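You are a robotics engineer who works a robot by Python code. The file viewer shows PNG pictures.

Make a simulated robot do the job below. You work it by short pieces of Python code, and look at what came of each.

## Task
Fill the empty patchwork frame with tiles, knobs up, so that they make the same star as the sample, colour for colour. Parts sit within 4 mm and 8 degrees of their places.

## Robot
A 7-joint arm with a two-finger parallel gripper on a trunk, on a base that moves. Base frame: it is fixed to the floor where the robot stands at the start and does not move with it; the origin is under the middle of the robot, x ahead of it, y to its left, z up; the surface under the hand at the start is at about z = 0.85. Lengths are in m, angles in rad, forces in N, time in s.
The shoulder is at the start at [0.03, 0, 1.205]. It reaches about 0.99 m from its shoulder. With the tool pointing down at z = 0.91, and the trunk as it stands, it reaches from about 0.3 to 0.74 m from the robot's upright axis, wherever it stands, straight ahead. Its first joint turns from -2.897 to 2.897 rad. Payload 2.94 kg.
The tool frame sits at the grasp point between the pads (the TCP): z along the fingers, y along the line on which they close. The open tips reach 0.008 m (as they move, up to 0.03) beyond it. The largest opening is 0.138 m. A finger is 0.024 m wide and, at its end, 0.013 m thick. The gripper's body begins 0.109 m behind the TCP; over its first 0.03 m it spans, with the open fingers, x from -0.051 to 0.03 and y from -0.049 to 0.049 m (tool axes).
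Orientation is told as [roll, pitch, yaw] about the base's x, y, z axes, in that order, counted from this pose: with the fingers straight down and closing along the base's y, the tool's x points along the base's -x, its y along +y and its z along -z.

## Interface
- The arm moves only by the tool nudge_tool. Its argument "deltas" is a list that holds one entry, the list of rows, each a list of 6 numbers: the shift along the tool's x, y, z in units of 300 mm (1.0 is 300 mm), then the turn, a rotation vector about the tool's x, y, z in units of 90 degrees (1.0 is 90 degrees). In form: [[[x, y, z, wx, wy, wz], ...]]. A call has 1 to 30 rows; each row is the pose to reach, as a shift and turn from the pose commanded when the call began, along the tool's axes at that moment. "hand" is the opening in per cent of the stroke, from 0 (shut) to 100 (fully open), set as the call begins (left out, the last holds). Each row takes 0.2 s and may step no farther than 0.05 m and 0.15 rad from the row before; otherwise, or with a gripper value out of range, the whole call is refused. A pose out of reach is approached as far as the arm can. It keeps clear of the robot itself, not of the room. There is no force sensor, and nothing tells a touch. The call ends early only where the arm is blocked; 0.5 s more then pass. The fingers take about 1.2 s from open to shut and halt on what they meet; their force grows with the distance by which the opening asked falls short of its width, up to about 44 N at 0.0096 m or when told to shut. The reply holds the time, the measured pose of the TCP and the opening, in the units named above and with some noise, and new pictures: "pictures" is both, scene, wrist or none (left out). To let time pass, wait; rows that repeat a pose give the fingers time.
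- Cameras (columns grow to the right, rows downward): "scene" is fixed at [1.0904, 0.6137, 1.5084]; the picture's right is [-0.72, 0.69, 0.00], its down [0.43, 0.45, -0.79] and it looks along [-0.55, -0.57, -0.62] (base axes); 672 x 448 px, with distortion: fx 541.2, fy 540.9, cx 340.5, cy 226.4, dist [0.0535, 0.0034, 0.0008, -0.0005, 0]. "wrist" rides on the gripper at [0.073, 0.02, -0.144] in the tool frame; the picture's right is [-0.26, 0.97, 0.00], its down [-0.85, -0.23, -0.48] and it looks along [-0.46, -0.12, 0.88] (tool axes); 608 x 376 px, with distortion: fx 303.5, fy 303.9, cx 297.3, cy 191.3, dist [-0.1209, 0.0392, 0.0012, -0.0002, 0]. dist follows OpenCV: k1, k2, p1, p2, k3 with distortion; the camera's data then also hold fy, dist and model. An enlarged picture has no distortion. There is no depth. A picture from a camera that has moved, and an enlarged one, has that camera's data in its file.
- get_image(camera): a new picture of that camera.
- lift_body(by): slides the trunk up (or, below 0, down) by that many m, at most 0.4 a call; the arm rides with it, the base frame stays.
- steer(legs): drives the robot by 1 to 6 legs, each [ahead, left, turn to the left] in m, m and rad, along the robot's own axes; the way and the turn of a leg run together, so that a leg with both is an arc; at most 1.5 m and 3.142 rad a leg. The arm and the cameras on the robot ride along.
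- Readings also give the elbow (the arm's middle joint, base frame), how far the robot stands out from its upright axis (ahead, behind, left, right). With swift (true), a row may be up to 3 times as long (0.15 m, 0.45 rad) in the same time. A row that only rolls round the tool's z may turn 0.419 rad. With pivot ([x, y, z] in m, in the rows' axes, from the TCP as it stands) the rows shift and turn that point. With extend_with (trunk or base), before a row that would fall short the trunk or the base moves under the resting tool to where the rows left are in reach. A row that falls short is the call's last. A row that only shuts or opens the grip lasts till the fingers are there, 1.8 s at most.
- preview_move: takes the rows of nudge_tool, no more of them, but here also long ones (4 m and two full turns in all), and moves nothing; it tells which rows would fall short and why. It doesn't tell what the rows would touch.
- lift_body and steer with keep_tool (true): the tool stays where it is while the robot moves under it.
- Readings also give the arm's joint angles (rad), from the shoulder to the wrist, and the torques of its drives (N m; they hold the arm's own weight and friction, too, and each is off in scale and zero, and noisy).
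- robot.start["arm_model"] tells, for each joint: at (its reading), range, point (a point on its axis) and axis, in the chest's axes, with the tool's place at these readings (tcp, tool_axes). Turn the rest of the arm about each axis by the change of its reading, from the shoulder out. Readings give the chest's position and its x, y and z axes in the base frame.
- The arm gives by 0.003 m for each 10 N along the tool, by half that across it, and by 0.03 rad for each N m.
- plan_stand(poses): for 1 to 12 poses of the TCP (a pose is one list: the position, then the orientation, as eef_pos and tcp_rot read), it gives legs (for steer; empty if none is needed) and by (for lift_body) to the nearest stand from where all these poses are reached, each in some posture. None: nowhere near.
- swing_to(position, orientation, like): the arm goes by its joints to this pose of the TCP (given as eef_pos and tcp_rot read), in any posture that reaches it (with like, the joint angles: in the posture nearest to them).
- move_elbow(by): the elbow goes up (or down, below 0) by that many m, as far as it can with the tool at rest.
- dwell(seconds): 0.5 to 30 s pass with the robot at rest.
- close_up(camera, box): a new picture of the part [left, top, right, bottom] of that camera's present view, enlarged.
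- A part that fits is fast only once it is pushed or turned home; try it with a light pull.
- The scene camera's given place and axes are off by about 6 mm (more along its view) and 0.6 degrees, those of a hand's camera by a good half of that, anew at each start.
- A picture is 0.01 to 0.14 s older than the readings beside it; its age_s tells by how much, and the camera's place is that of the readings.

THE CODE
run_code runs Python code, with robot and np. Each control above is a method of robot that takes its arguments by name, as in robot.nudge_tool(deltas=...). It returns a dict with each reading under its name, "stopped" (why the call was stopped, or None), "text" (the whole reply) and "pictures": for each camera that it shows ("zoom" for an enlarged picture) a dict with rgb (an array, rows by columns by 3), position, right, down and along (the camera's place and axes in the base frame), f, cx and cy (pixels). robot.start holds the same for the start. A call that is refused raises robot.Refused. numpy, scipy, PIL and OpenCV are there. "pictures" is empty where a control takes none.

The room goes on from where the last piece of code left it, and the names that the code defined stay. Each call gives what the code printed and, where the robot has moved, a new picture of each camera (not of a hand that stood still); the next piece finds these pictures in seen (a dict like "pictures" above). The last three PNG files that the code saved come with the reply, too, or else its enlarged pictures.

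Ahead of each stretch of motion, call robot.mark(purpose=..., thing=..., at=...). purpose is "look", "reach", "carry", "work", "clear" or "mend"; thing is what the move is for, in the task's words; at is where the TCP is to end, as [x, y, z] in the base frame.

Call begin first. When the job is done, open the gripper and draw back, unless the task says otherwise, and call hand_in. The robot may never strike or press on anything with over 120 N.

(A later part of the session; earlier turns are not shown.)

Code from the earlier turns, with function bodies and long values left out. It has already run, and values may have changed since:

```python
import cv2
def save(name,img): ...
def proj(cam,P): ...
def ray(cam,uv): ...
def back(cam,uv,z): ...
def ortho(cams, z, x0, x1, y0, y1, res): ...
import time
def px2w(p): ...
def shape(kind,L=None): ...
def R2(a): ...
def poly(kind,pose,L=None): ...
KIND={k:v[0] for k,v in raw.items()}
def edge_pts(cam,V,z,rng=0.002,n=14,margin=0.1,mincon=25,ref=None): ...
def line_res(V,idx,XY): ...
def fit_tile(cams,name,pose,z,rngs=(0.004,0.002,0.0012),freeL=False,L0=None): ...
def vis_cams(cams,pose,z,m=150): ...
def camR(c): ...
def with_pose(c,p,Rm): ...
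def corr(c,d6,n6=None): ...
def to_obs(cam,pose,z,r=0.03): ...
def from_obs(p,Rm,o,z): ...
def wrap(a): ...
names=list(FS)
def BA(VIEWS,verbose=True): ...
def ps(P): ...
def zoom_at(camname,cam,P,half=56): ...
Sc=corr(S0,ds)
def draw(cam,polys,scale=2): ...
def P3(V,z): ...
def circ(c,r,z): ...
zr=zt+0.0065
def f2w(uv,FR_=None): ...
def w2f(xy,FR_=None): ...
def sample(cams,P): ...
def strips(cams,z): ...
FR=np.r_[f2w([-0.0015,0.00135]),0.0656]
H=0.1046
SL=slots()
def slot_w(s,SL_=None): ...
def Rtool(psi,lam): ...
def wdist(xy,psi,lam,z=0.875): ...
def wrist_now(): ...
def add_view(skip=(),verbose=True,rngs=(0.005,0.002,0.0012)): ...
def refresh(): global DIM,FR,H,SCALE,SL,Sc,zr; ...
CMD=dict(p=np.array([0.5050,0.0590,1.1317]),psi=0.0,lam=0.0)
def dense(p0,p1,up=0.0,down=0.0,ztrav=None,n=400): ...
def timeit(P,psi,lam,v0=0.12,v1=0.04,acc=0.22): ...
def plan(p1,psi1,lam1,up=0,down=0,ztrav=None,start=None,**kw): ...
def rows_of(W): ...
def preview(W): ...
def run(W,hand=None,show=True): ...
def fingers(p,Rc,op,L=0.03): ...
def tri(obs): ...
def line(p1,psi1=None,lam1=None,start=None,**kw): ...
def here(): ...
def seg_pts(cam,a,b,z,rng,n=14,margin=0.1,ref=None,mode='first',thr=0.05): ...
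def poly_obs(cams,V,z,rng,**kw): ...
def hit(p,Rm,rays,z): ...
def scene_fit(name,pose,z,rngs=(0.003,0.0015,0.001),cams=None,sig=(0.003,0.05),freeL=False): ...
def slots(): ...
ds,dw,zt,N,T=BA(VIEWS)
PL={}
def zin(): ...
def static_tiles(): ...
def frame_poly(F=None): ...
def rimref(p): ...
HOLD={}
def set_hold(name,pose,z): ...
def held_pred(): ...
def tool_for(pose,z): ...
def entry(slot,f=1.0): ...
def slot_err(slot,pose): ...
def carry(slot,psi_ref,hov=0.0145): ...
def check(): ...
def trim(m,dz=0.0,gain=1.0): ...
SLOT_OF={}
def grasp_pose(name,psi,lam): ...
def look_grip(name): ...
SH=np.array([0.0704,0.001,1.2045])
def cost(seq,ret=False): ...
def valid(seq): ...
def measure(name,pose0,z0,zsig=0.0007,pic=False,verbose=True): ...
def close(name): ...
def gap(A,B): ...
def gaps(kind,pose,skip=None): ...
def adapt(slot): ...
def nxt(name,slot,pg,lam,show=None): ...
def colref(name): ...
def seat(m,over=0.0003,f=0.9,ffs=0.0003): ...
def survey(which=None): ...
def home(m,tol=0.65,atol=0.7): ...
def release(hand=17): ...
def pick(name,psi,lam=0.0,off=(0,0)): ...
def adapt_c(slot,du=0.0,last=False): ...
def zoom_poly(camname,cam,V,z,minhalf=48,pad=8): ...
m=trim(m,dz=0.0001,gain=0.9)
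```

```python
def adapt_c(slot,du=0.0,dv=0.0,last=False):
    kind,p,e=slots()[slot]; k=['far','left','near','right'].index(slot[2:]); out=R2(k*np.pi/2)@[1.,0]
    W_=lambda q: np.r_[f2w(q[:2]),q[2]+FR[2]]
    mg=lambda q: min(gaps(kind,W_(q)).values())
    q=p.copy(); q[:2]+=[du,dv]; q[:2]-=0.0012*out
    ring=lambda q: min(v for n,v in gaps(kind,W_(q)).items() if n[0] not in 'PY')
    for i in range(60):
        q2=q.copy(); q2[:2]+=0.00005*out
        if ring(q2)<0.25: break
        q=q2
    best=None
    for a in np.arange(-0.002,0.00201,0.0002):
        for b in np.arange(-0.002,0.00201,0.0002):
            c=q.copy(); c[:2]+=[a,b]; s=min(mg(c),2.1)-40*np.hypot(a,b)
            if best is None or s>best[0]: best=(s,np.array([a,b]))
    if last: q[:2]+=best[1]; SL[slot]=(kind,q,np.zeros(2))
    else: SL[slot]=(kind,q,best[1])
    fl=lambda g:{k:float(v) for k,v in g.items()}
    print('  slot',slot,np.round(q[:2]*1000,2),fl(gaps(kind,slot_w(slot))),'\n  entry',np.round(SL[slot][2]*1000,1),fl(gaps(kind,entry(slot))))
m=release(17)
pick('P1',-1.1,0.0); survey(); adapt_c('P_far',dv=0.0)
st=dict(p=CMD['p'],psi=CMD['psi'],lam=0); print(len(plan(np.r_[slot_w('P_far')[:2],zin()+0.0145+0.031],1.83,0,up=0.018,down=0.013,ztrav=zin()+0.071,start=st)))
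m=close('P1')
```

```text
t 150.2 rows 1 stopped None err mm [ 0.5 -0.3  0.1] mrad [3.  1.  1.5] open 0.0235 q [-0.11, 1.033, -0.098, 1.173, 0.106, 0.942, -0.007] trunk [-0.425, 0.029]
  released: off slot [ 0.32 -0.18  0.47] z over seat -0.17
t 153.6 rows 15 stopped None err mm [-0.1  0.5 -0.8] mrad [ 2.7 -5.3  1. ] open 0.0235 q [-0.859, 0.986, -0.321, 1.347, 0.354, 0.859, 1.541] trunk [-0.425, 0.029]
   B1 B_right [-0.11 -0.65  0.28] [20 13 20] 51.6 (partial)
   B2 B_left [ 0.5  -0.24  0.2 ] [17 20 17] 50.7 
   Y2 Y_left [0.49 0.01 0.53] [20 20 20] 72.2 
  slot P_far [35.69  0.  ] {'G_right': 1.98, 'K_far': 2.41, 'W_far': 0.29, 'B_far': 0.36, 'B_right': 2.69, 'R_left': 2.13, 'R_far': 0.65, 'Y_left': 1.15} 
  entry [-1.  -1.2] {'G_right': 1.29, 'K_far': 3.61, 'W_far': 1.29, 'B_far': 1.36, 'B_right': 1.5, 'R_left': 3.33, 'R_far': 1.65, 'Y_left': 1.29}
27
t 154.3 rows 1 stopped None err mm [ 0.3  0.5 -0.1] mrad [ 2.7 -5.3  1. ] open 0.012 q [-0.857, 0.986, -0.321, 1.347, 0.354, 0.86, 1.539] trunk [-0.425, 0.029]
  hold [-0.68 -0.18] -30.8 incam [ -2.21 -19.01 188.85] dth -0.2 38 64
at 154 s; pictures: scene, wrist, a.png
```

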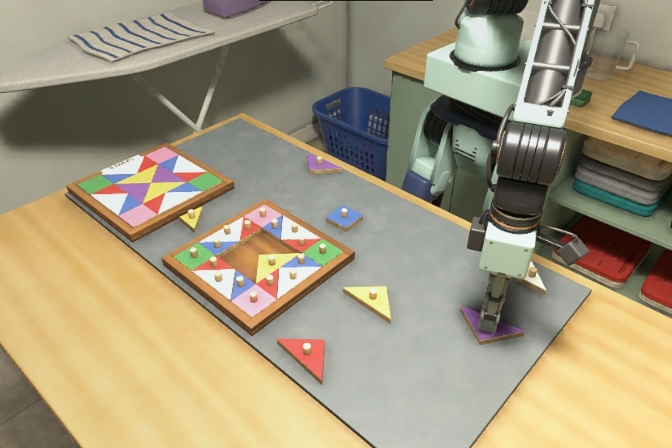

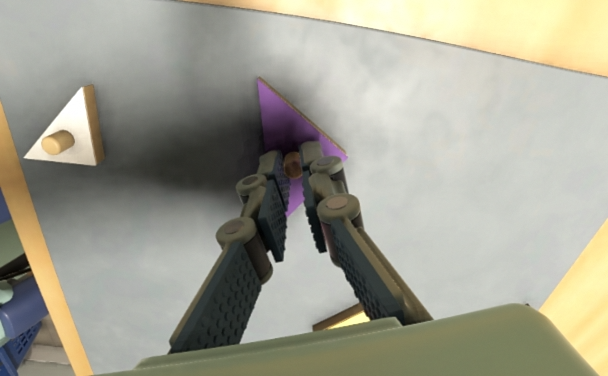

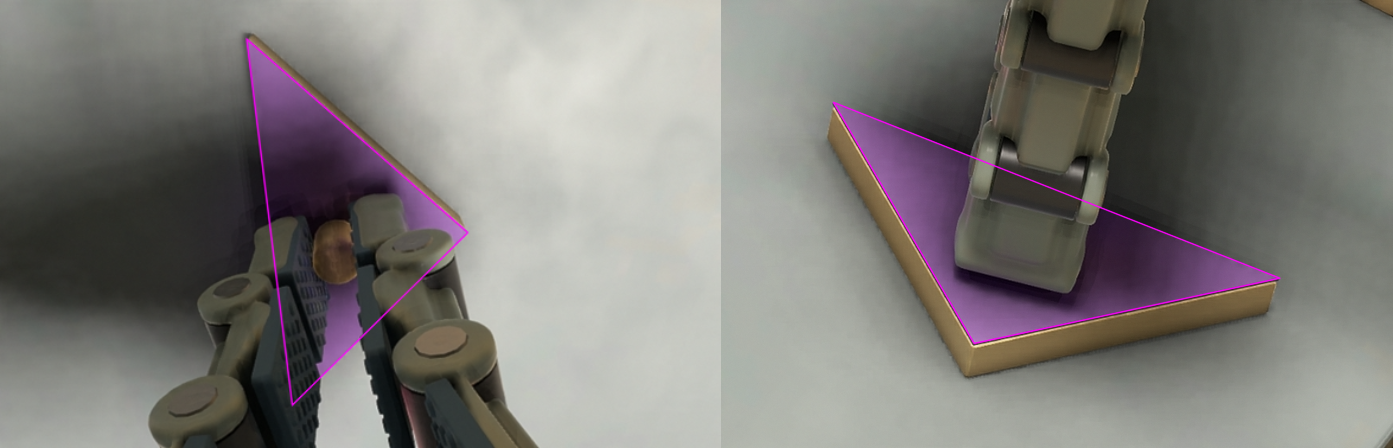

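```python
def hold_from_cam(m):
    dlt=m['incam']*1000-np.array([-1.7,-17.2,189.4]); xt=dlt@np.array([-0.26,-0.85,-0.46])
    HOLD['d'][0]=(-0.7-xt)/1000; print('  d',HOLD['d'])
hold_from_cam(m)
m=carry('P_far',1.83); print(gaps('B',m['pose']))
```

```text
d [-0.00262125 -0.0001    ]
t 160.5 rows 27 stopped None err mm [ 0.8 -0.7 -1.5] mrad [1.7 1.5 2.8] open 0.012 q [0.124, 1.14, 0.29, 0.941, -0.295, 1.098, -1.7] trunk [-0.425, 0.029]
  meas d(x,y,th,z) [-1.34  0.56  6.62 -0.87] sd [0.09 0.15 3.03 0.16] bias [-0.01  0.06]
  wrist [(24, -0.01), (10, -0.07), (5, 0.07)] scene [(5, -0.01), (16, 0.09), (24, -0.05)] static 186
  off slot (mm,mm,deg) [-2.3  -0.56  0.38] z over seat 13.63 incam [ -2.2  -19.25 188.78]
{'G_right': np.float64(2.25), 'K_far': np.float64(2.89), 'W_far': np.float64(2.6), 'B_far': np.float64(2.68), 'B_right': np.float64(2.26), 'R_left': np.float64(2.57), 'R_far': np.float64(2.84), 'Y_left': np.float64(0.06)}
at 160 s; pictures: scene, wrist, a.png
```

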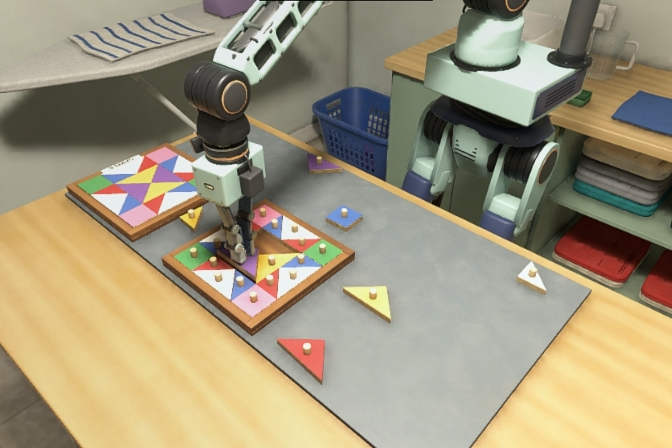

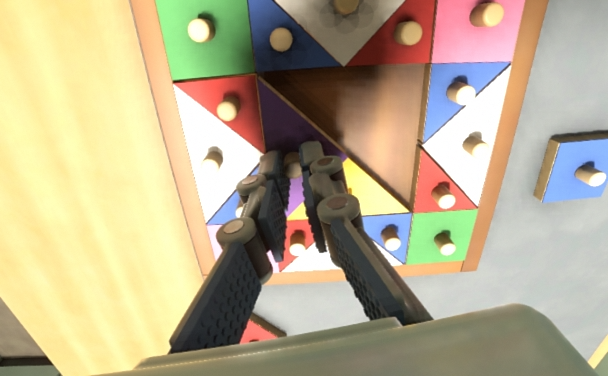

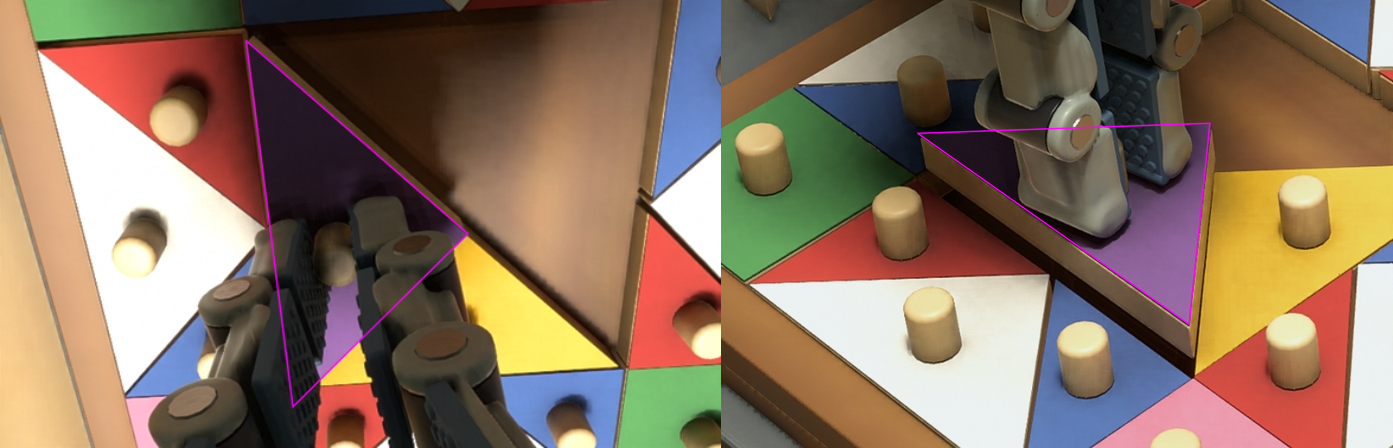

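```python
def fl(g): return {k:float(v) for k,v in g.items()}
def start_in(m,depth=0.0022):
    name=HOLD['name']; slot=HOLD['slot']; zp=held_pred()[1]; set_hold(name,m['pose'],zp+0.4*(m['z']-zp)); l=CMD['lam']
    p1,psi=tool_for(entry(slot),zin()+0.0135); p2,_=tool_for(entry(slot),zin()+0.0118); p3,_=tool_for(entry(slot),zin()+0.011-depth)
    run([(p1,psi,l),(p2,psi,l),(p3,psi,l)]); time.sleep(0.5); m=check(); print(fl(gaps(KIND[name],m['pose']))); return m
m=start_in(m)
```

```text
t 161.5 rows 3 stopped None err mm [ 1.1 -1.3 -0.2] mrad [-1.  -0.3 -2.6] open 0.012 q [0.12, 1.147, 0.284, 0.937, -0.297, 1.089, -1.688] trunk [-0.425, 0.029]
  meas d(x,y,th,z) [-0.17  0.04 -6.43  0.11] sd [0.09 0.15 2.92 0.16] bias [-0.02  0.06]
  wrist [(24, -0.02), (10, -0.07), (5, 0.04)] scene [(4, 0.03), (16, 0.06), (24, -0.02)] static 195
  off slot (mm,mm,deg) [-1.17 -1.15 -0.37] z over seat 8.91 incam [ -2.19 -19.3  188.74]
{'G_right': 1.79, 'K_far': 3.67, 'W_far': 1.45, 'B_far': 1.41, 'B_right': 1.44, 'R_left': 3.39, 'R_far': 1.81, 'Y_left': 1.0}
at 161 s; pictures: scene, wrist, a.png
```

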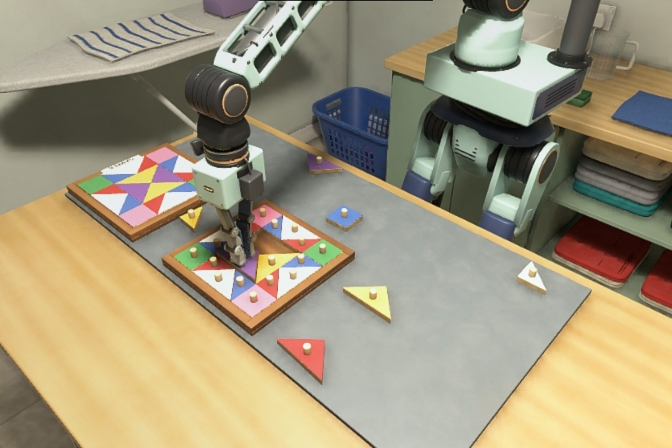

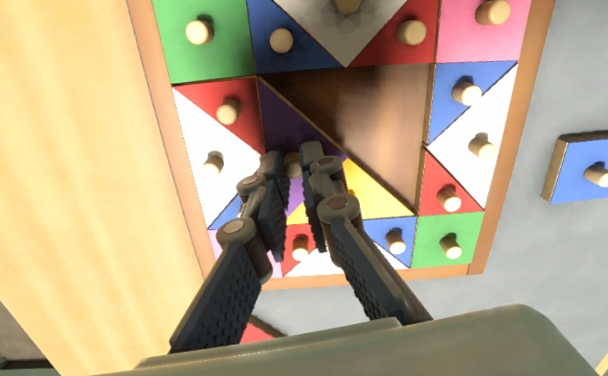

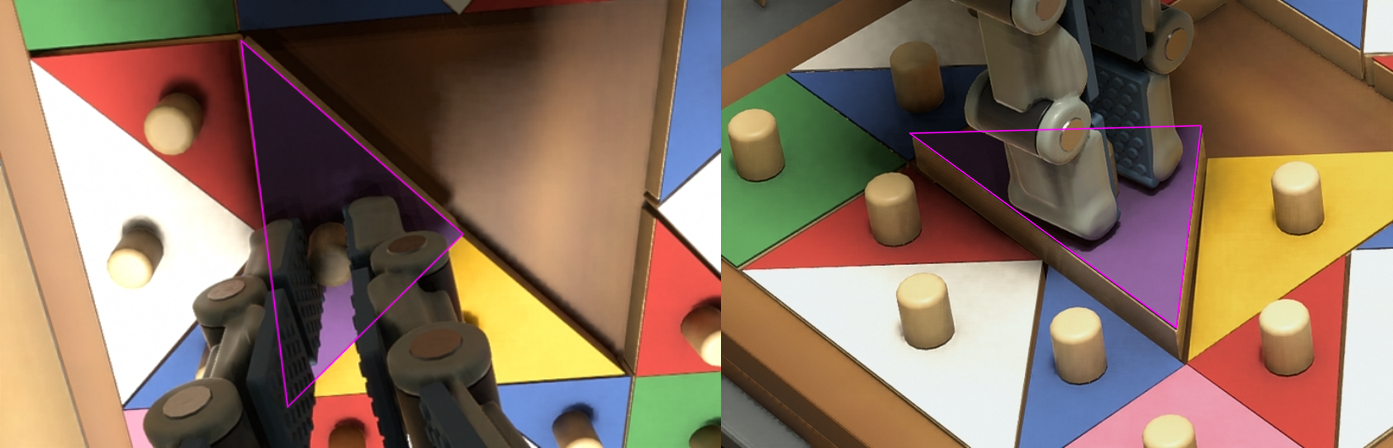

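```python
def finish(m,over=0.0003,ffs=0.0002):
    name=HOLD['name']; slot=HOLD['slot']; zp=held_pred()[1]; set_hold(name,m['pose'],zp+0.6*(m['z']-zp)); l=CMD['lam']
    rad=CMD['p'][:2]-SH[:2]; r_=np.linalg.norm(rad); ff=np.r_[rad/r_*np.interp(r_,[0.56,0.64],[0,ffs]),0]
    p1,psi=tool_for(entry(slot,0.7),zin()+0.005); p2,_=tool_for(entry(slot,0.2),zin()+0.0015); p3,_=tool_for(slot_w(slot),zin()+over)
    run([(p1+ff,psi,l),(p2+ff,psi,l),(p3+ff,psi,l)]); time.sleep(0.5); m=check(); print(fl(gaps(KIND[name],m['pose'])),home(m)); return m
SL['P_far'][1][1]+=0.0004
m=finish(m)
```

```text
t 162.3 rows 3 stopped None err mm [0.4 0.3 0.5] mrad [-1.7 -1.5 -0.1] open 0.012 q [0.115, 1.168, 0.284, 0.922, -0.298, 1.086, -1.695] trunk [-0.425, 0.029]
  meas d(x,y,th,z) [ 0.01  0.6  -0.51  0.33] sd [0.08 0.14 2.8  0.15] bias [-0.01  0.02]
  wrist [(23, -0.0), (10, 0.01), (6, -0.03)] scene [(5, -0.0), (16, -0.02), (24, 0.0)] static 205
  off slot (mm,mm,deg) [ 0.25  0.58 -0.03] z over seat 0.63 incam [ -2.15 -19.09 188.37]
{'G_right': 2.96, 'K_far': 1.44, 'W_far': 0.04, 'B_far': 0.11, 'B_right': 3.67, 'R_left': 1.16, 'R_far': 0.39, 'Y_left': 0.62} True
at 162 s; pictures: scene, wrist, a.png
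```

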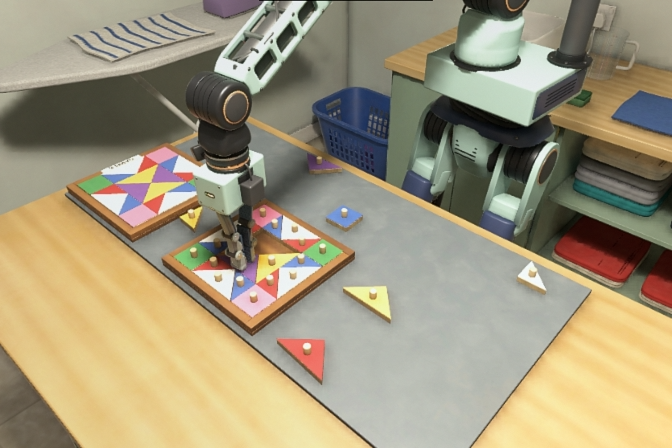

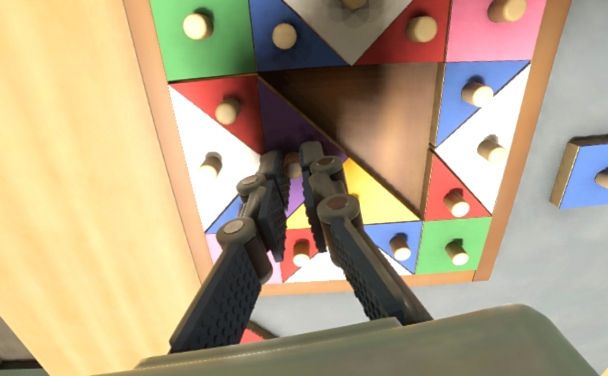

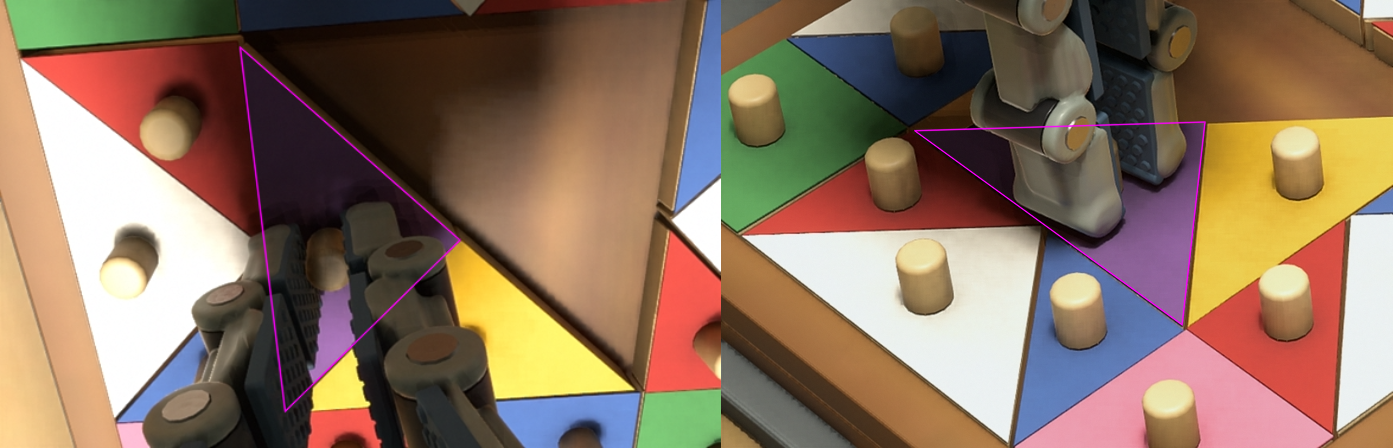

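```python
m=release(17)
pick('Y1',1.5,0.0); survey(); adapt_c('Y_right',du=0.0008)
m=close('Y1'); hold_from_cam(m); m=carry('Y_right',-0.06); print(fl(gaps('B',m['pose'])))
```

```text
t 162.9 rows 1 stopped None err mm [0.5 0.4 0.5] mrad [-1.7 -1.5 -0.1] open 0.0239 q [0.115, 1.168, 0.284, 0.922, -0.298, 1.086, -1.695] trunk [-0.425, 0.029]
  released: off slot [0.25 0.78 0.13] z over seat -0.07
t 165.5 rows 11 stopped None err mm [-0.8 -1.6 -1.3] mrad [0.1 2.  3. ] open 0.0239 q [-0.222, 0.96, 0.213, 1.374, -0.237, 0.833, -0.997] trunk [-0.425, 0.029]
   W4 W_far [0.27 0.28 0.06] [20 20 20] 72.3 
   B4 B_far [ 0.22  0.7  -0.06] [20 20 20] 50.2 
   B1 B_right [-0.11 -0.65  0.28] [20 13 20] 51.6 (partial)
   P1 P_far [0.27 0.86 0.18] [20 20 20] 71.9 
  slot Y_right [  0.8  -35.74] {'K_near': 2.71, 'G_right': 1.21, 'W_right': 0.26, 'B_right': 0.92, 'R_far': 2.76, 'B_near': 3.19, 'R_right': 0.71, 'Y_left': 2.76, 'P_far': 2.93} 
  entry [-1.   1.8] {'K_near': 2.08, 'G_right': 2.21, 'W_right': 2.06, 'B_right': 2.72, 'R_far': 2.92, 'B_near': 2.2, 'R_right': 2.51, 'Y_left': 2.18, 'P_far': 2.36}
t 166.4 rows 1 stopped None err mm [-0.8 -1.6 -1.4] mrad [0.1 1.  3. ] open 0.0119 q [-0.222, 0.96, 0.213, 1.374, -0.237, 0.833, -0.997] trunk [-0.425, 0.029]
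  hold [-0.61  1.14] -30.8 incam [ -1.59 -17.47 189.74] dth 0.15 34 36
  d [-0.00074187 -0.0001    ]
t 170.5 rows 17 stopped None err mm [ 0.3 -0.7  0.6] mrad [-0.9  1.1  0.8] open 0.0119 q [-0.007, 1.021, -0.113, 1.15, 0.115, 0.977, -0.056] trunk [-0.425, 0.029]
  meas d(x,y,th,z) [-0.42  0.05 -3.45  0.4 ] sd [0.12 0.14 2.45 0.15] bias [0.08 0.1 ]
  wrist [(18, -0.07), (13, 0.01), (6, 0.0)] scene [(24, -0.0), (10, 0.02), (24, -0.0)] static 244
  off slot (mm,mm,deg) [-1.42  1.87 -0.2 ] z over seat 14.9 incam [ -1.68 -17.46 189.92]
{'K_near': 2.33, 'G_right': 2.69, 'W_right': 2.13, 'B_right': 2.62, 'R_far': 3.4, 'B_near': 1.72, 'R_right': 2.62, 'Y_left': 2.34, 'P_far': 2.53}
at 170 s; pictures: scene, wrist, a.png
```

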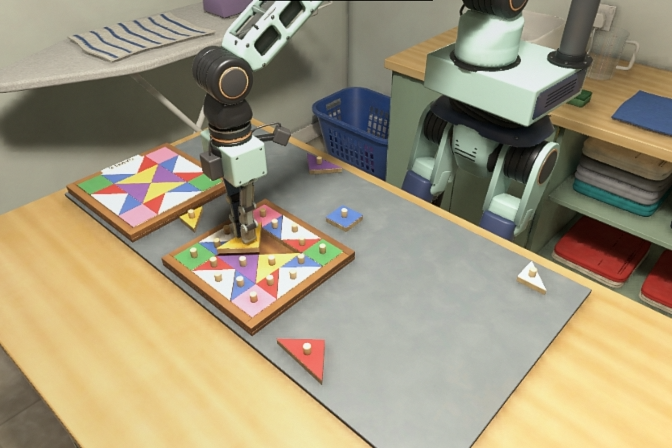

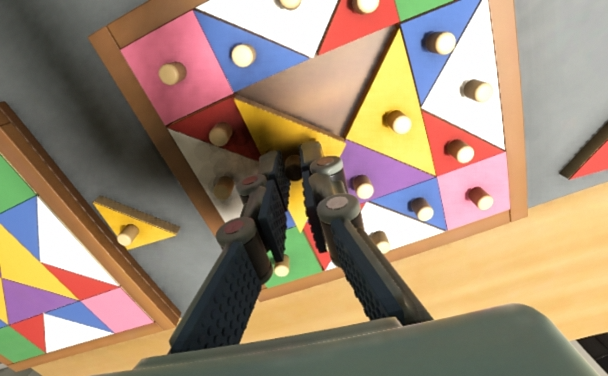

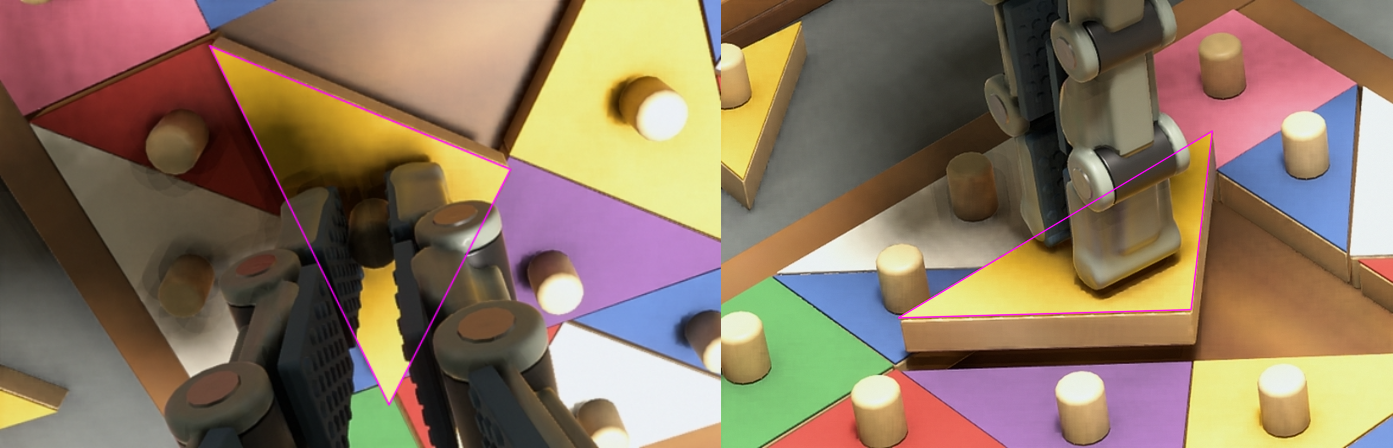

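```python
m=seat(m,f=1.0,ffs=0.0003); print(fl(gaps('B',m['pose'])),home(m))
```

```text
t 171.6 rows 4 stopped None err mm [0.6 1.8 0.1] mrad [-0.9  1.1 -2.7] open 0.0119 q [-0.002, 1.052, -0.11, 1.134, 0.117, 0.963, -0.058] trunk [-0.425, 0.029]
  meas d(x,y,th,z) [ 0.34  1.04 -2.91 -0.31] sd [0.12 0.13 2.45 0.15] bias [0.05 0.08]
  wrist [(24, -0.04), (14, 0.04), (6, 0.0)] scene [(24, 0.02), (7, -0.17), (24, -0.01)] static 254
  off slot (mm,mm,deg) [ 0.68  0.99 -0.17] z over seat -0.01 incam [ -1.56 -17.42 189.83]
{'K_near': 3.34, 'G_right': 1.04, 'W_right': 1.25, 'B_right': 1.76, 'R_far': 1.73, 'B_near': 3.82, 'R_right': 1.74, 'Y_left': 1.6, 'P_far': 1.68} False
at 172 s; pictures: scene, wrist, a.png
```

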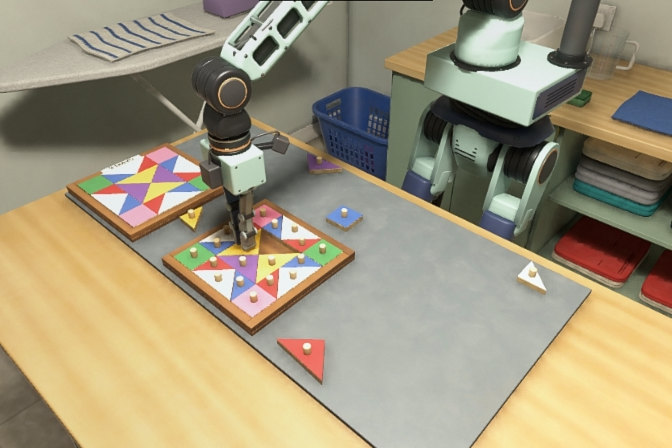

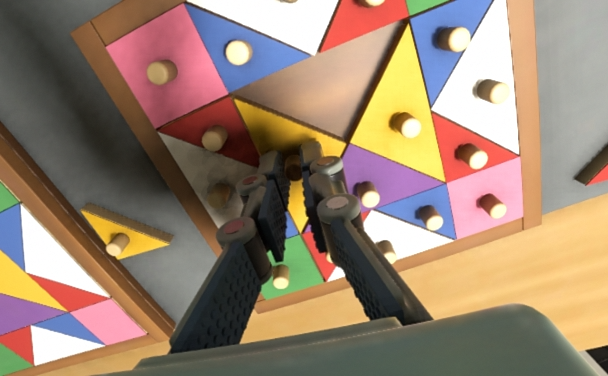

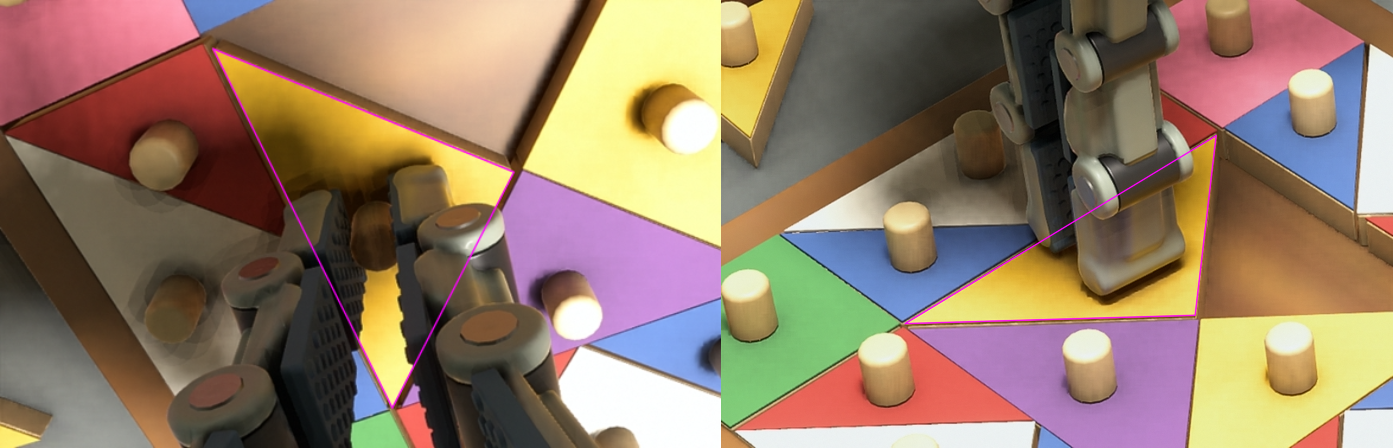

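```python
m=release(17)
pick('P2',0.0,0.0); survey(); adapt_c('P_near',last=True)
m=close('P2'); hold_from_cam(m); m=carry('P_near',-0.08); print(fl(gaps('B',m['pose'])))
```

```text
t 172.2 rows 1 stopped None err mm [ 0.5  1.6 -0. ] mrad [-0.9  1.1 -2.7] open 0.0228 q [-0.002, 1.052, -0.11, 1.134, 0.117, 0.963, -0.058] trunk [-0.425, 0.029]
  released: off slot [ 0.67  0.86 -0.15] z over seat 0.07
t 175.3 rows 13 stopped None err mm [ 1.4  0.9 -0.5] mrad [-1. -3. -0.] open 0.0228 q [0.358, 0.578, -0.084, 2.21, 0.133, 0.356, -0.552] trunk [-0.425, 0.029]
   B1 B_right [-0.11 -0.64  0.29] [20 13 20] 51.6 (partial)
   Y1 Y_right [ 0.72  0.6  -0.11] [20 14 20] 72.9 
  slot P_near [-34.14  -0.4 ] {'G_left': 2.81, 'K_near': 1.73, 'W_near': 1.67, 'R_near': 1.86, 'B_left': 2.23, 'B_near': 2.21, 'R_right': 2.07, 'Y_left': 1.8, 'P_far': 2.76, 'Y_right': 1.67} 
  entry [0. 0.] {'G_left': 2.81, 'K_near': 1.73, 'W_near': 1.67, 'R_near': 1.86, 'B_left': 2.23, 'B_near': 2.21, 'R_right': 2.07, 'Y_left': 1.8, 'P_far': 2.76, 'Y_right': 1.67}
t 176.0 rows 1 stopped None err mm [ 1.8  0.7 -0.5] mrad [-1. -3. -0.] open 0.0119 q [0.358, 0.579, -0.084, 2.21, 0.133, 0.358, -0.55] trunk [-0.425, 0.029]
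  hold [-0.68  0.69] -30.8 incam [ -1.85 -17.21 188.4 ] dth -0.2 43 50
  d [-0.001204 -0.0001  ]
t 179.1 rows 13 stopped None err mm [ 1.6  1.2 -1.9] mrad [ 1.8 -3.1 -0.3] open 0.0119 q [-0.068, 0.923, -0.115, 1.356, 0.122, 0.866, -0.009] trunk [-0.425, 0.029]
  meas d(x,y,th,z) [ 0.38  1.07 -0.84  0.24] sd [0.08 0.13 2.62 0.11] bias [0.05 0.05]
  wrist [(11, 0.04), (24, 0.03), (10, -0.1)] scene [(24, -0.01), (9, -0.0), (17, 0.07)] static 326
  off slot (mm,mm,deg) [ 0.44  1.04 -0.05] z over seat 14.74 incam [ -1.97 -17.13 188.55]
{'G_left': 2.55, 'K_near': 2.71, 'W_near': 2.12, 'R_near': 2.3, 'B_left': 1.18, 'B_near': 2.61, 'R_right': 3.13, 'Y_left': 0.7, 'P_far': 1.73, 'Y_right': 2.13}
at 179 s; pictures: scene, wrist, a.png
```

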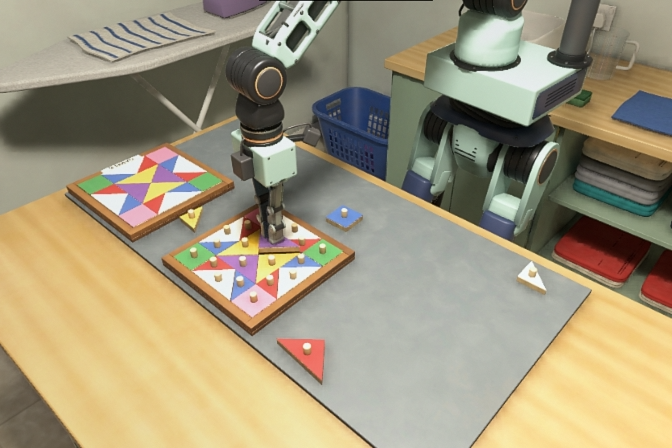

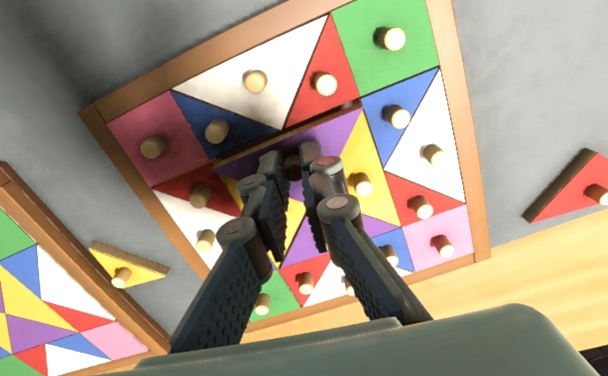

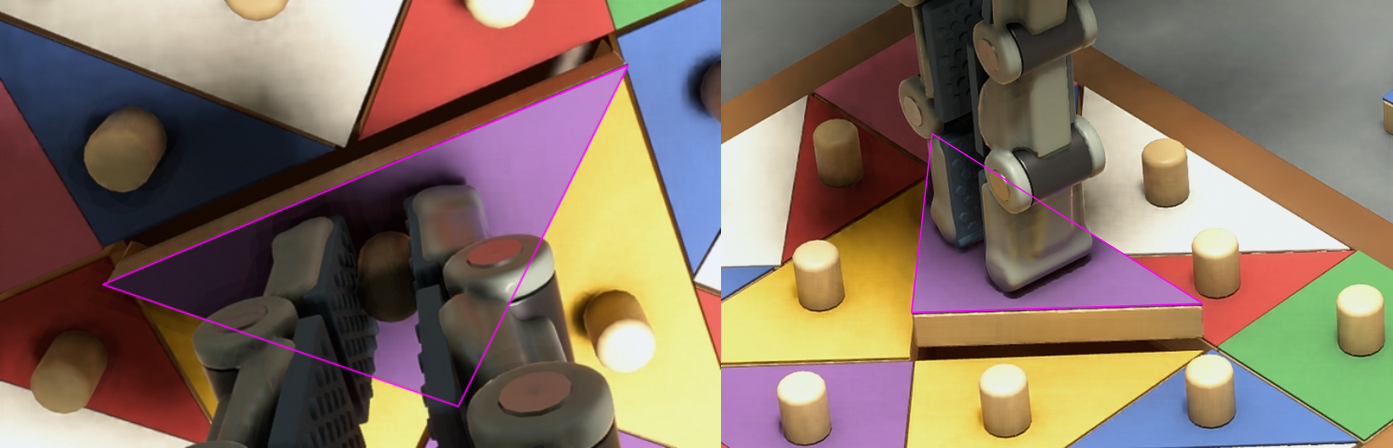

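```python
m=start_in(m)
if m['z']-zin()<0.0100 and min(gaps('B',m['pose']).values())>0.2:
    m=finish(m,over=0.0001,ffs=0.0)
```

```text
t 180.0 rows 3 stopped None err mm [-0.  -0.2 -0.7] mrad [ 1.8 -3.1 -1.2] open 0.0119 q [-0.065, 0.934, -0.113, 1.354, 0.122, 0.857, -0.012] trunk [-0.425, 0.029]
  meas d(x,y,th,z) [ 0.24 -0.72  1.    0.19] sd [0.08 0.13 2.66 0.11] bias [0.03 0.04]
  wrist [(11, -0.04), (24, 0.02), (10, 0.09)] scene [(24, 0.02), (9, 0.05), (19, -0.02)] static 327
  off slot (mm,mm,deg) [ 0.2  -0.74  0.06] z over seat 8.99 incam [ -1.82 -17.23 188.25]
{'G_left': 3.57, 'K_near': 1.98, 'W_near': 1.87, 'R_near': 2.05, 'B_left': 2.99, 'B_near': 2.45, 'R_right': 1.32, 'Y_left': 2.23, 'P_far': 3.12, 'Y_right': 0.96}
t 180.8 rows 3 stopped None err mm [-0.8 -0.6  0.3] mrad [ 1.8 -3.1 -0.2] open 0.0119 q [-0.065, 0.946, -0.112, 1.358, 0.124, 0.841, -0.012] trunk [-0.425, 0.029]
  meas d(x,y,th,z) [-0.42  0.04  2.72  0.94] sd [0.08 0.13 2.63 0.11] bias [0.01 0.04]
  wrist [(11, 0.03), (24, -0.01), (9, -0.01)] scene [(24, -0.01), (9, 0.01), (17, 0.03)] static 327
  off slot (mm,mm,deg) [-0.42  0.07  0.16] z over seat 1.04 incam [ -1.8  -17.08 188.24]
{'G_left': 2.78, 'K_near': 1.68, 'W_near': 1.26, 'R_near': 1.43, 'B_left': 2.2, 'B_near': 1.84, 'R_right': 2.1, 'Y_left': 2.17, 'P_far': 2.94, 'Y_right': 1.88} True
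at 181 s; pictures: scene, wrist, a.png
```

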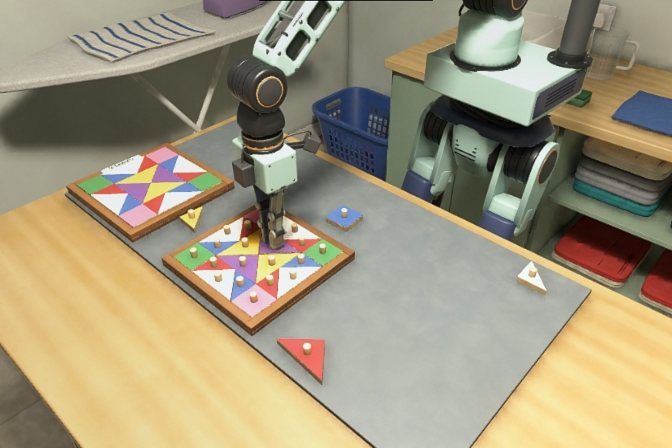

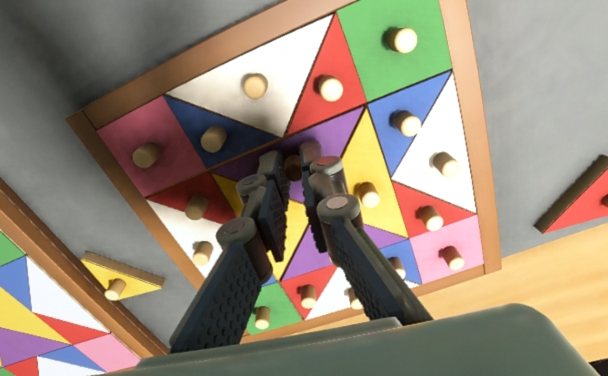

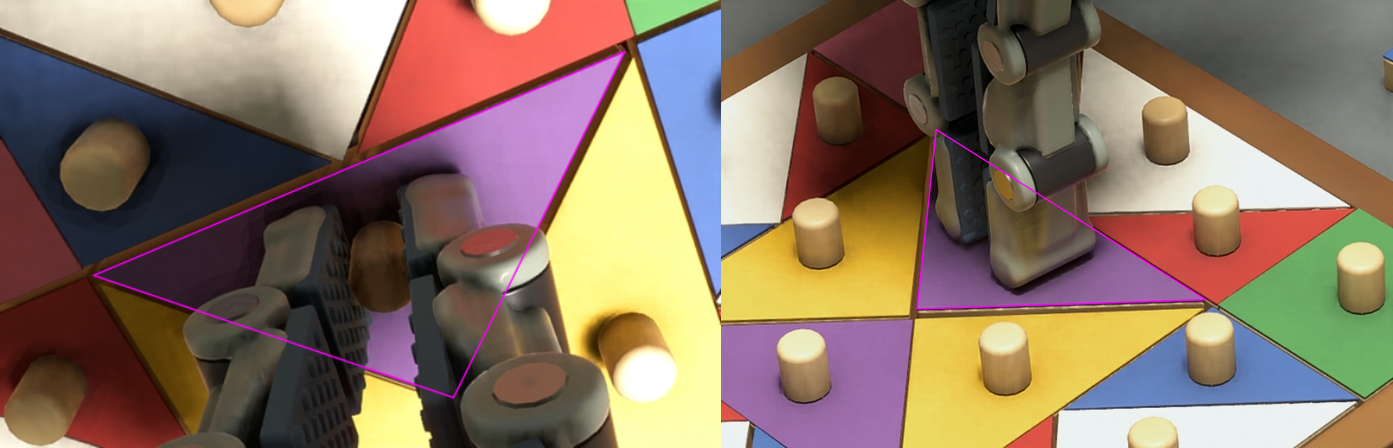

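```python
m=release(17)
tgt=np.array([0.53,0.02,1.07])
robot.mark(purpose='clear',thing='patchwork frame',at=[float(x) for x in tgt])
run(line(CMD['p']+[0,0,0.04],v1=0.4))
run(line(tgt,0.0,0.0,v0=0.4),hand=100)
time.sleep(0.5)
a=2*H/4-0.00022
def nominal(slot):
    k=['far','left','near','right'].index(slot[2:]); c={'K':(1.5,1.5),'G':(1.5,1.5),'W':(5/3,0),'B':(4/3,2/3),'R':(4/3,-2/3),'P':(2/3,0),'Y':(2/3,0)}[slot[0]]
    return R2(k*np.pi/2)@np.array(c)*a
for k in PL:
    f=scene_fit(k,PL[k],zin(),rngs=(0.0015,0.001),sig=(0.001,0.02),freeL=True); s=SLOT_OF[k]
    print(k,s,'off mm',round(np.linalg.norm(w2f(f['pose'][:2])-nominal(s))*1000,2),'deg',round(slot_err(s,f['pose'])[2],2),f['cnt'],round(f['L']*1000,1))
for k in names:
    if k[0]=='x':
        f=scene_fit(k,T[k],zt); print(k,'moved',np.round((f['pose']-T[k])*1000,2))
ZE=[corr(zoom_at('scene',Sc,np.r_[f2w([u,v]),zr],60),ds) for u in (-0.085,0,0.085) for v in (0.085,0,-0.085,-0.17,-0.255,-0.34,-0.42)]
im=ortho(ZE,zin(),0.55,0.86,-0.47,0.15,0.00045)
V=frame_poly(); cv2.polylines(im,[np.round(np.c_[(0.15-V[:,1])/0.00045,(0.86-V[:,0])/0.00045]).astype(np.int32)],True,(0,255,255),1)
save('a.png',im)
save('b.png',cv2.resize(zoom_at('scene',Sc,np.r_[FR[:2],zr],105)['rgb'],None,fx=2,fy=2,interpolation=cv2.INTER_CUBIC))
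wc=corr(wrist_now(),dw); save('c.png',cv2.resize(zoom_at('wrist',wc,np.r_[FR[:2],zr],150)['rgb'],None,fx=2,fy=2,interpolation=cv2.INTER_CUBIC))
```

```text
t 181.4 rows 1 stopped None err mm [-0.8 -0.6  0.3] mrad [ 2.8 -2.2  0.8] open 0.0241 q [-0.065, 0.946, -0.112, 1.358, 0.124, 0.841, -0.012] trunk [-0.425, 0.029]
  released: off slot [-0.56  0.3   0.41] z over seat 0.2
t 182.5 rows 3 stopped None err mm [-1.1  0.8 -1.1] mrad [ 2.8 -3.2  1.8] open 0.0241 q [-0.068, 0.878, -0.117, 1.361, 0.117, 0.904, -0.007] trunk [-0.425, 0.029]
t 184.5 rows 8 stopped None err mm [ 0.  -0.1 -0.7] mrad [ 1. -5. -2.] open 0.1375 q [-0.171, 0.37, -0.154, 1.862, 0.07, 0.908, -0.014] trunk [-0.425, 0.029]
G1 G_left off mm 1.19 deg 0.08 [20 20 20 20] 51.1
K2 K_near off mm 0.71 deg -0.03 [15 20 20 20] 51.2
G2 G_right off mm 0.74 deg 0.16 [16 20 20 20] 51.2
K1 K_far off mm 1.07 deg 0.11 [20 20 20 20] 51.1
W1 W_near off mm 0.15 deg -0.56 [17 19 20] 72.5
W2 W_right off mm 0.39 deg -0.11 [20 18 17] 72.4
W4 W_far off mm 0.62 deg 0.06 [20 20 20] 72.3
W3 W_left off mm 0.3 deg -0.09 [20 20 20] 72.4
B4 B_far off mm 1.64 deg -0.06 [20 20 20] 50.2
B1 B_right off mm 1.33 deg 0.29 [20 13 20] 51.6
R3 R_near off mm 1.53 deg 0.21 [18 16 20] 50.4
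B2 B_left off mm 0.36 deg 0.2 [17 20 17] 50.7
R2 R_left off mm 1.21 deg 0.22 [19 20  9] 50.2
R1 R_far off mm 1.36 deg 0.17 [15 20 20] 50.8
B3 B_near off mm 1.59 deg 0.05 [20 20 14] 50.8
R4 R_right off mm 1.04 deg -0.07 [18 18 17] 51.0
Y2 Y_left off mm 1.41 deg 0.51 [20 20 20] 72.1
P1 P_far off mm 1.94 deg 0.18 [20 20 20] 71.8
Y1 Y_right off mm 1.61 deg -0.1 [20 14 20] 72.9
P2 P_near off mm 0.25 deg 0.27 [20 15 20] 72.0
xR moved [-0.06 -0.    0.22]
xB moved [0.03 0.11 0.1 ]
xY moved [0.02 0.06 0.24]
xW moved [ 0.09 -0.13  3.98]
at 185 s; pictures: scene, wrist, a.png, b.png, c.png
```

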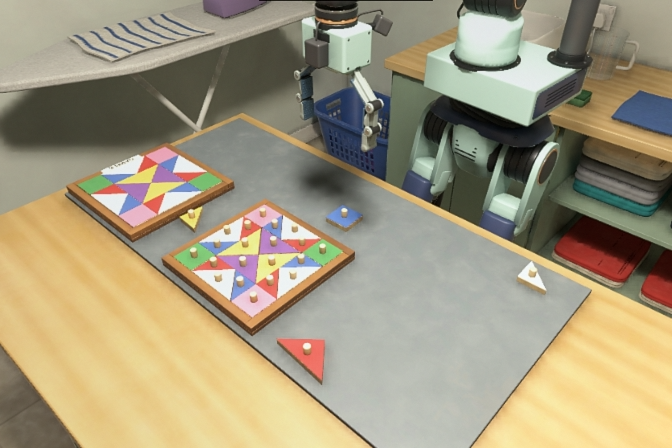

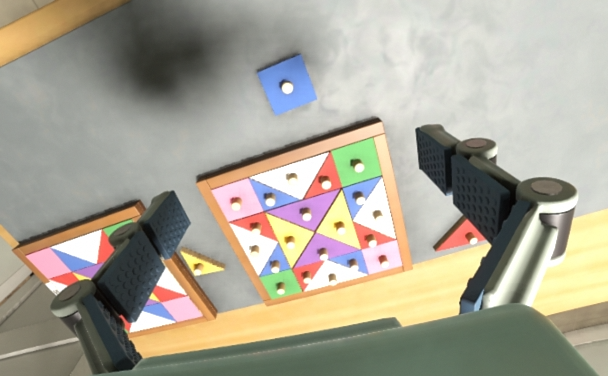

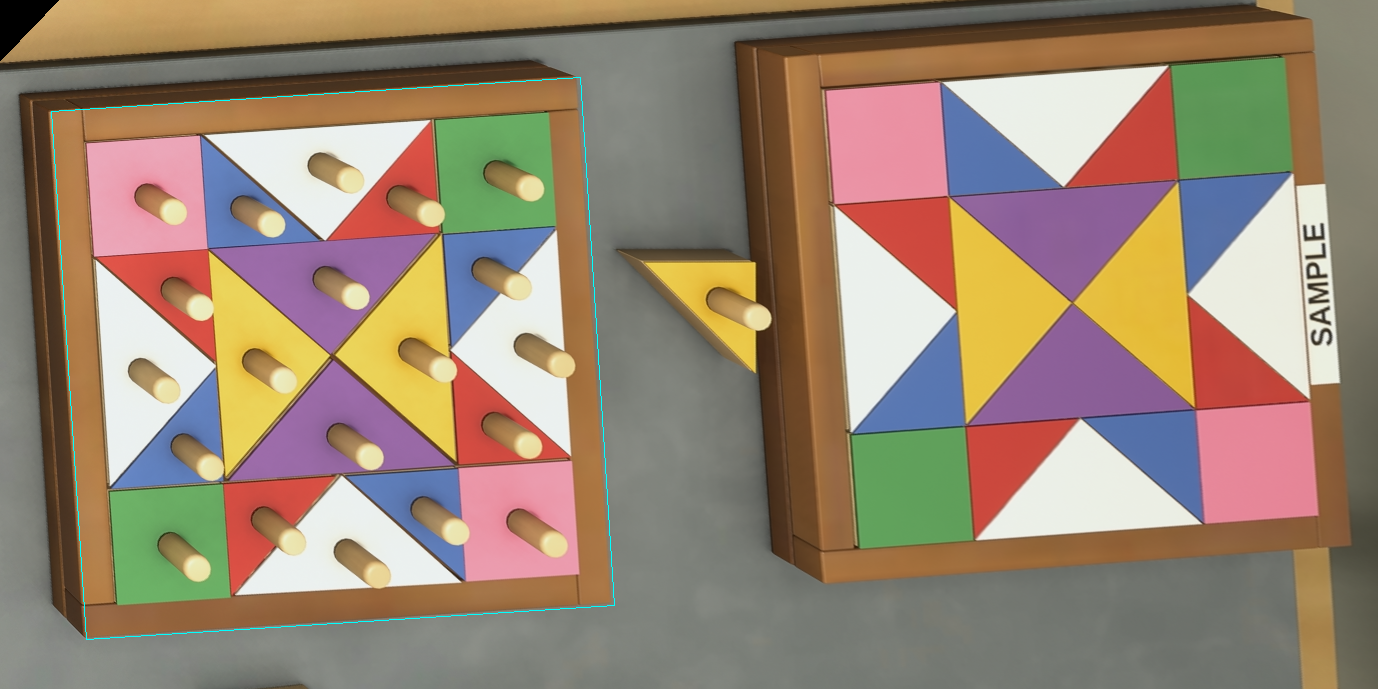

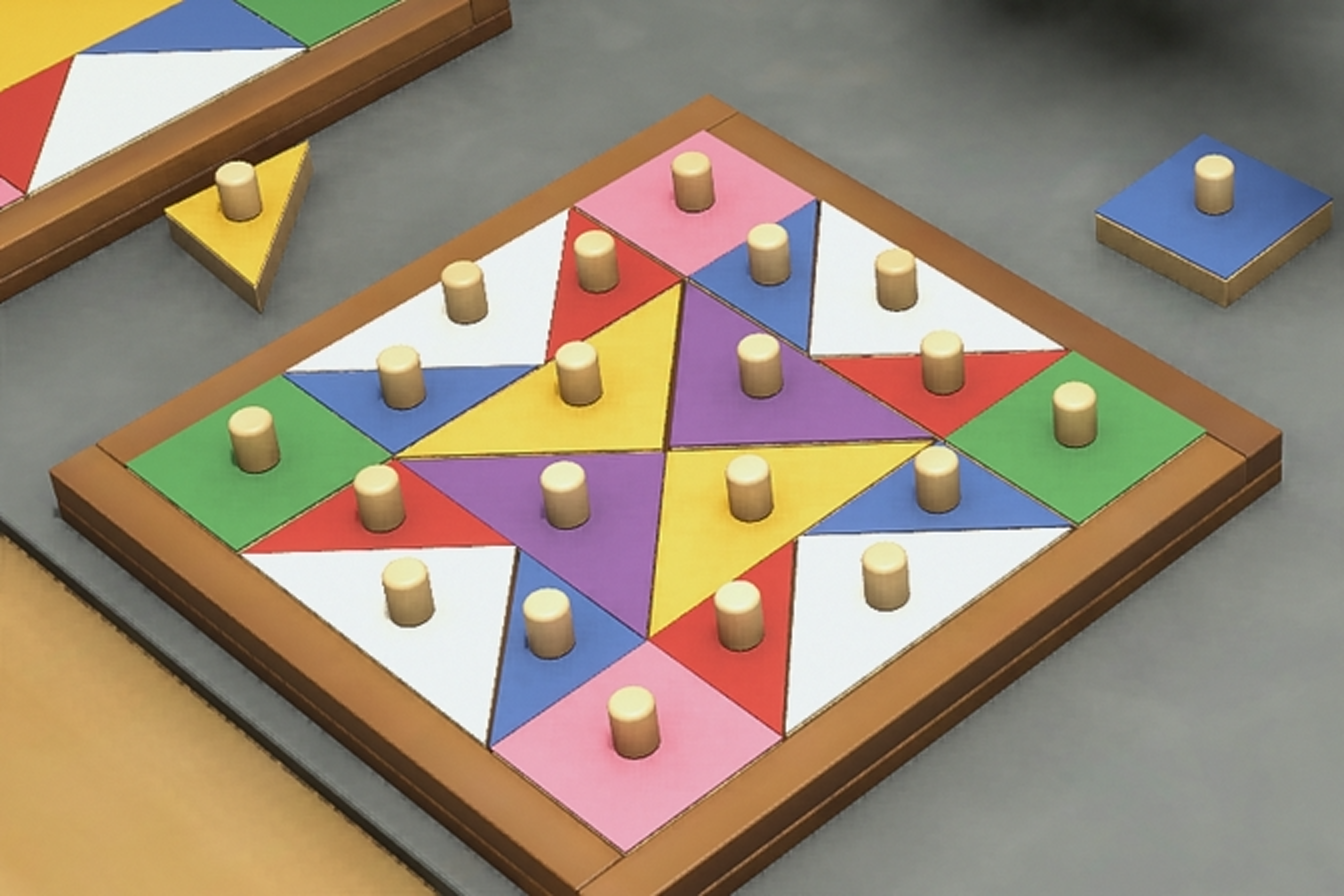

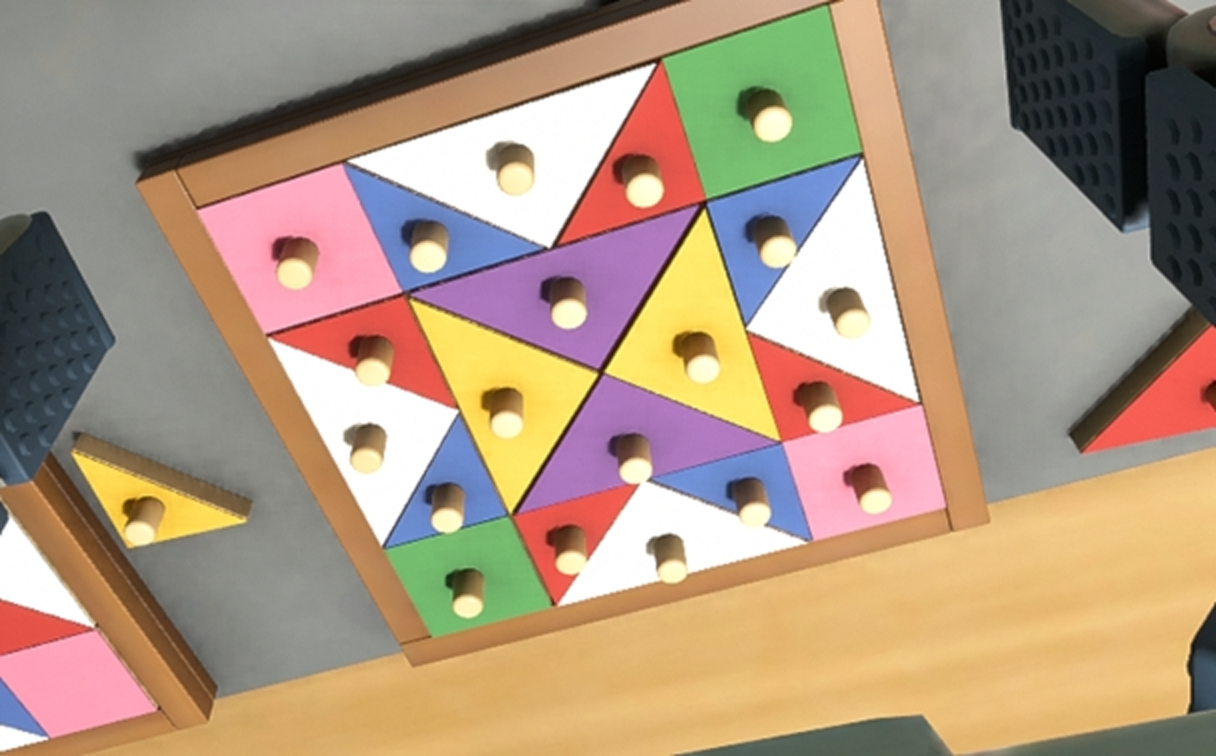

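Request:
hand_in()

```text
Handed in.
```

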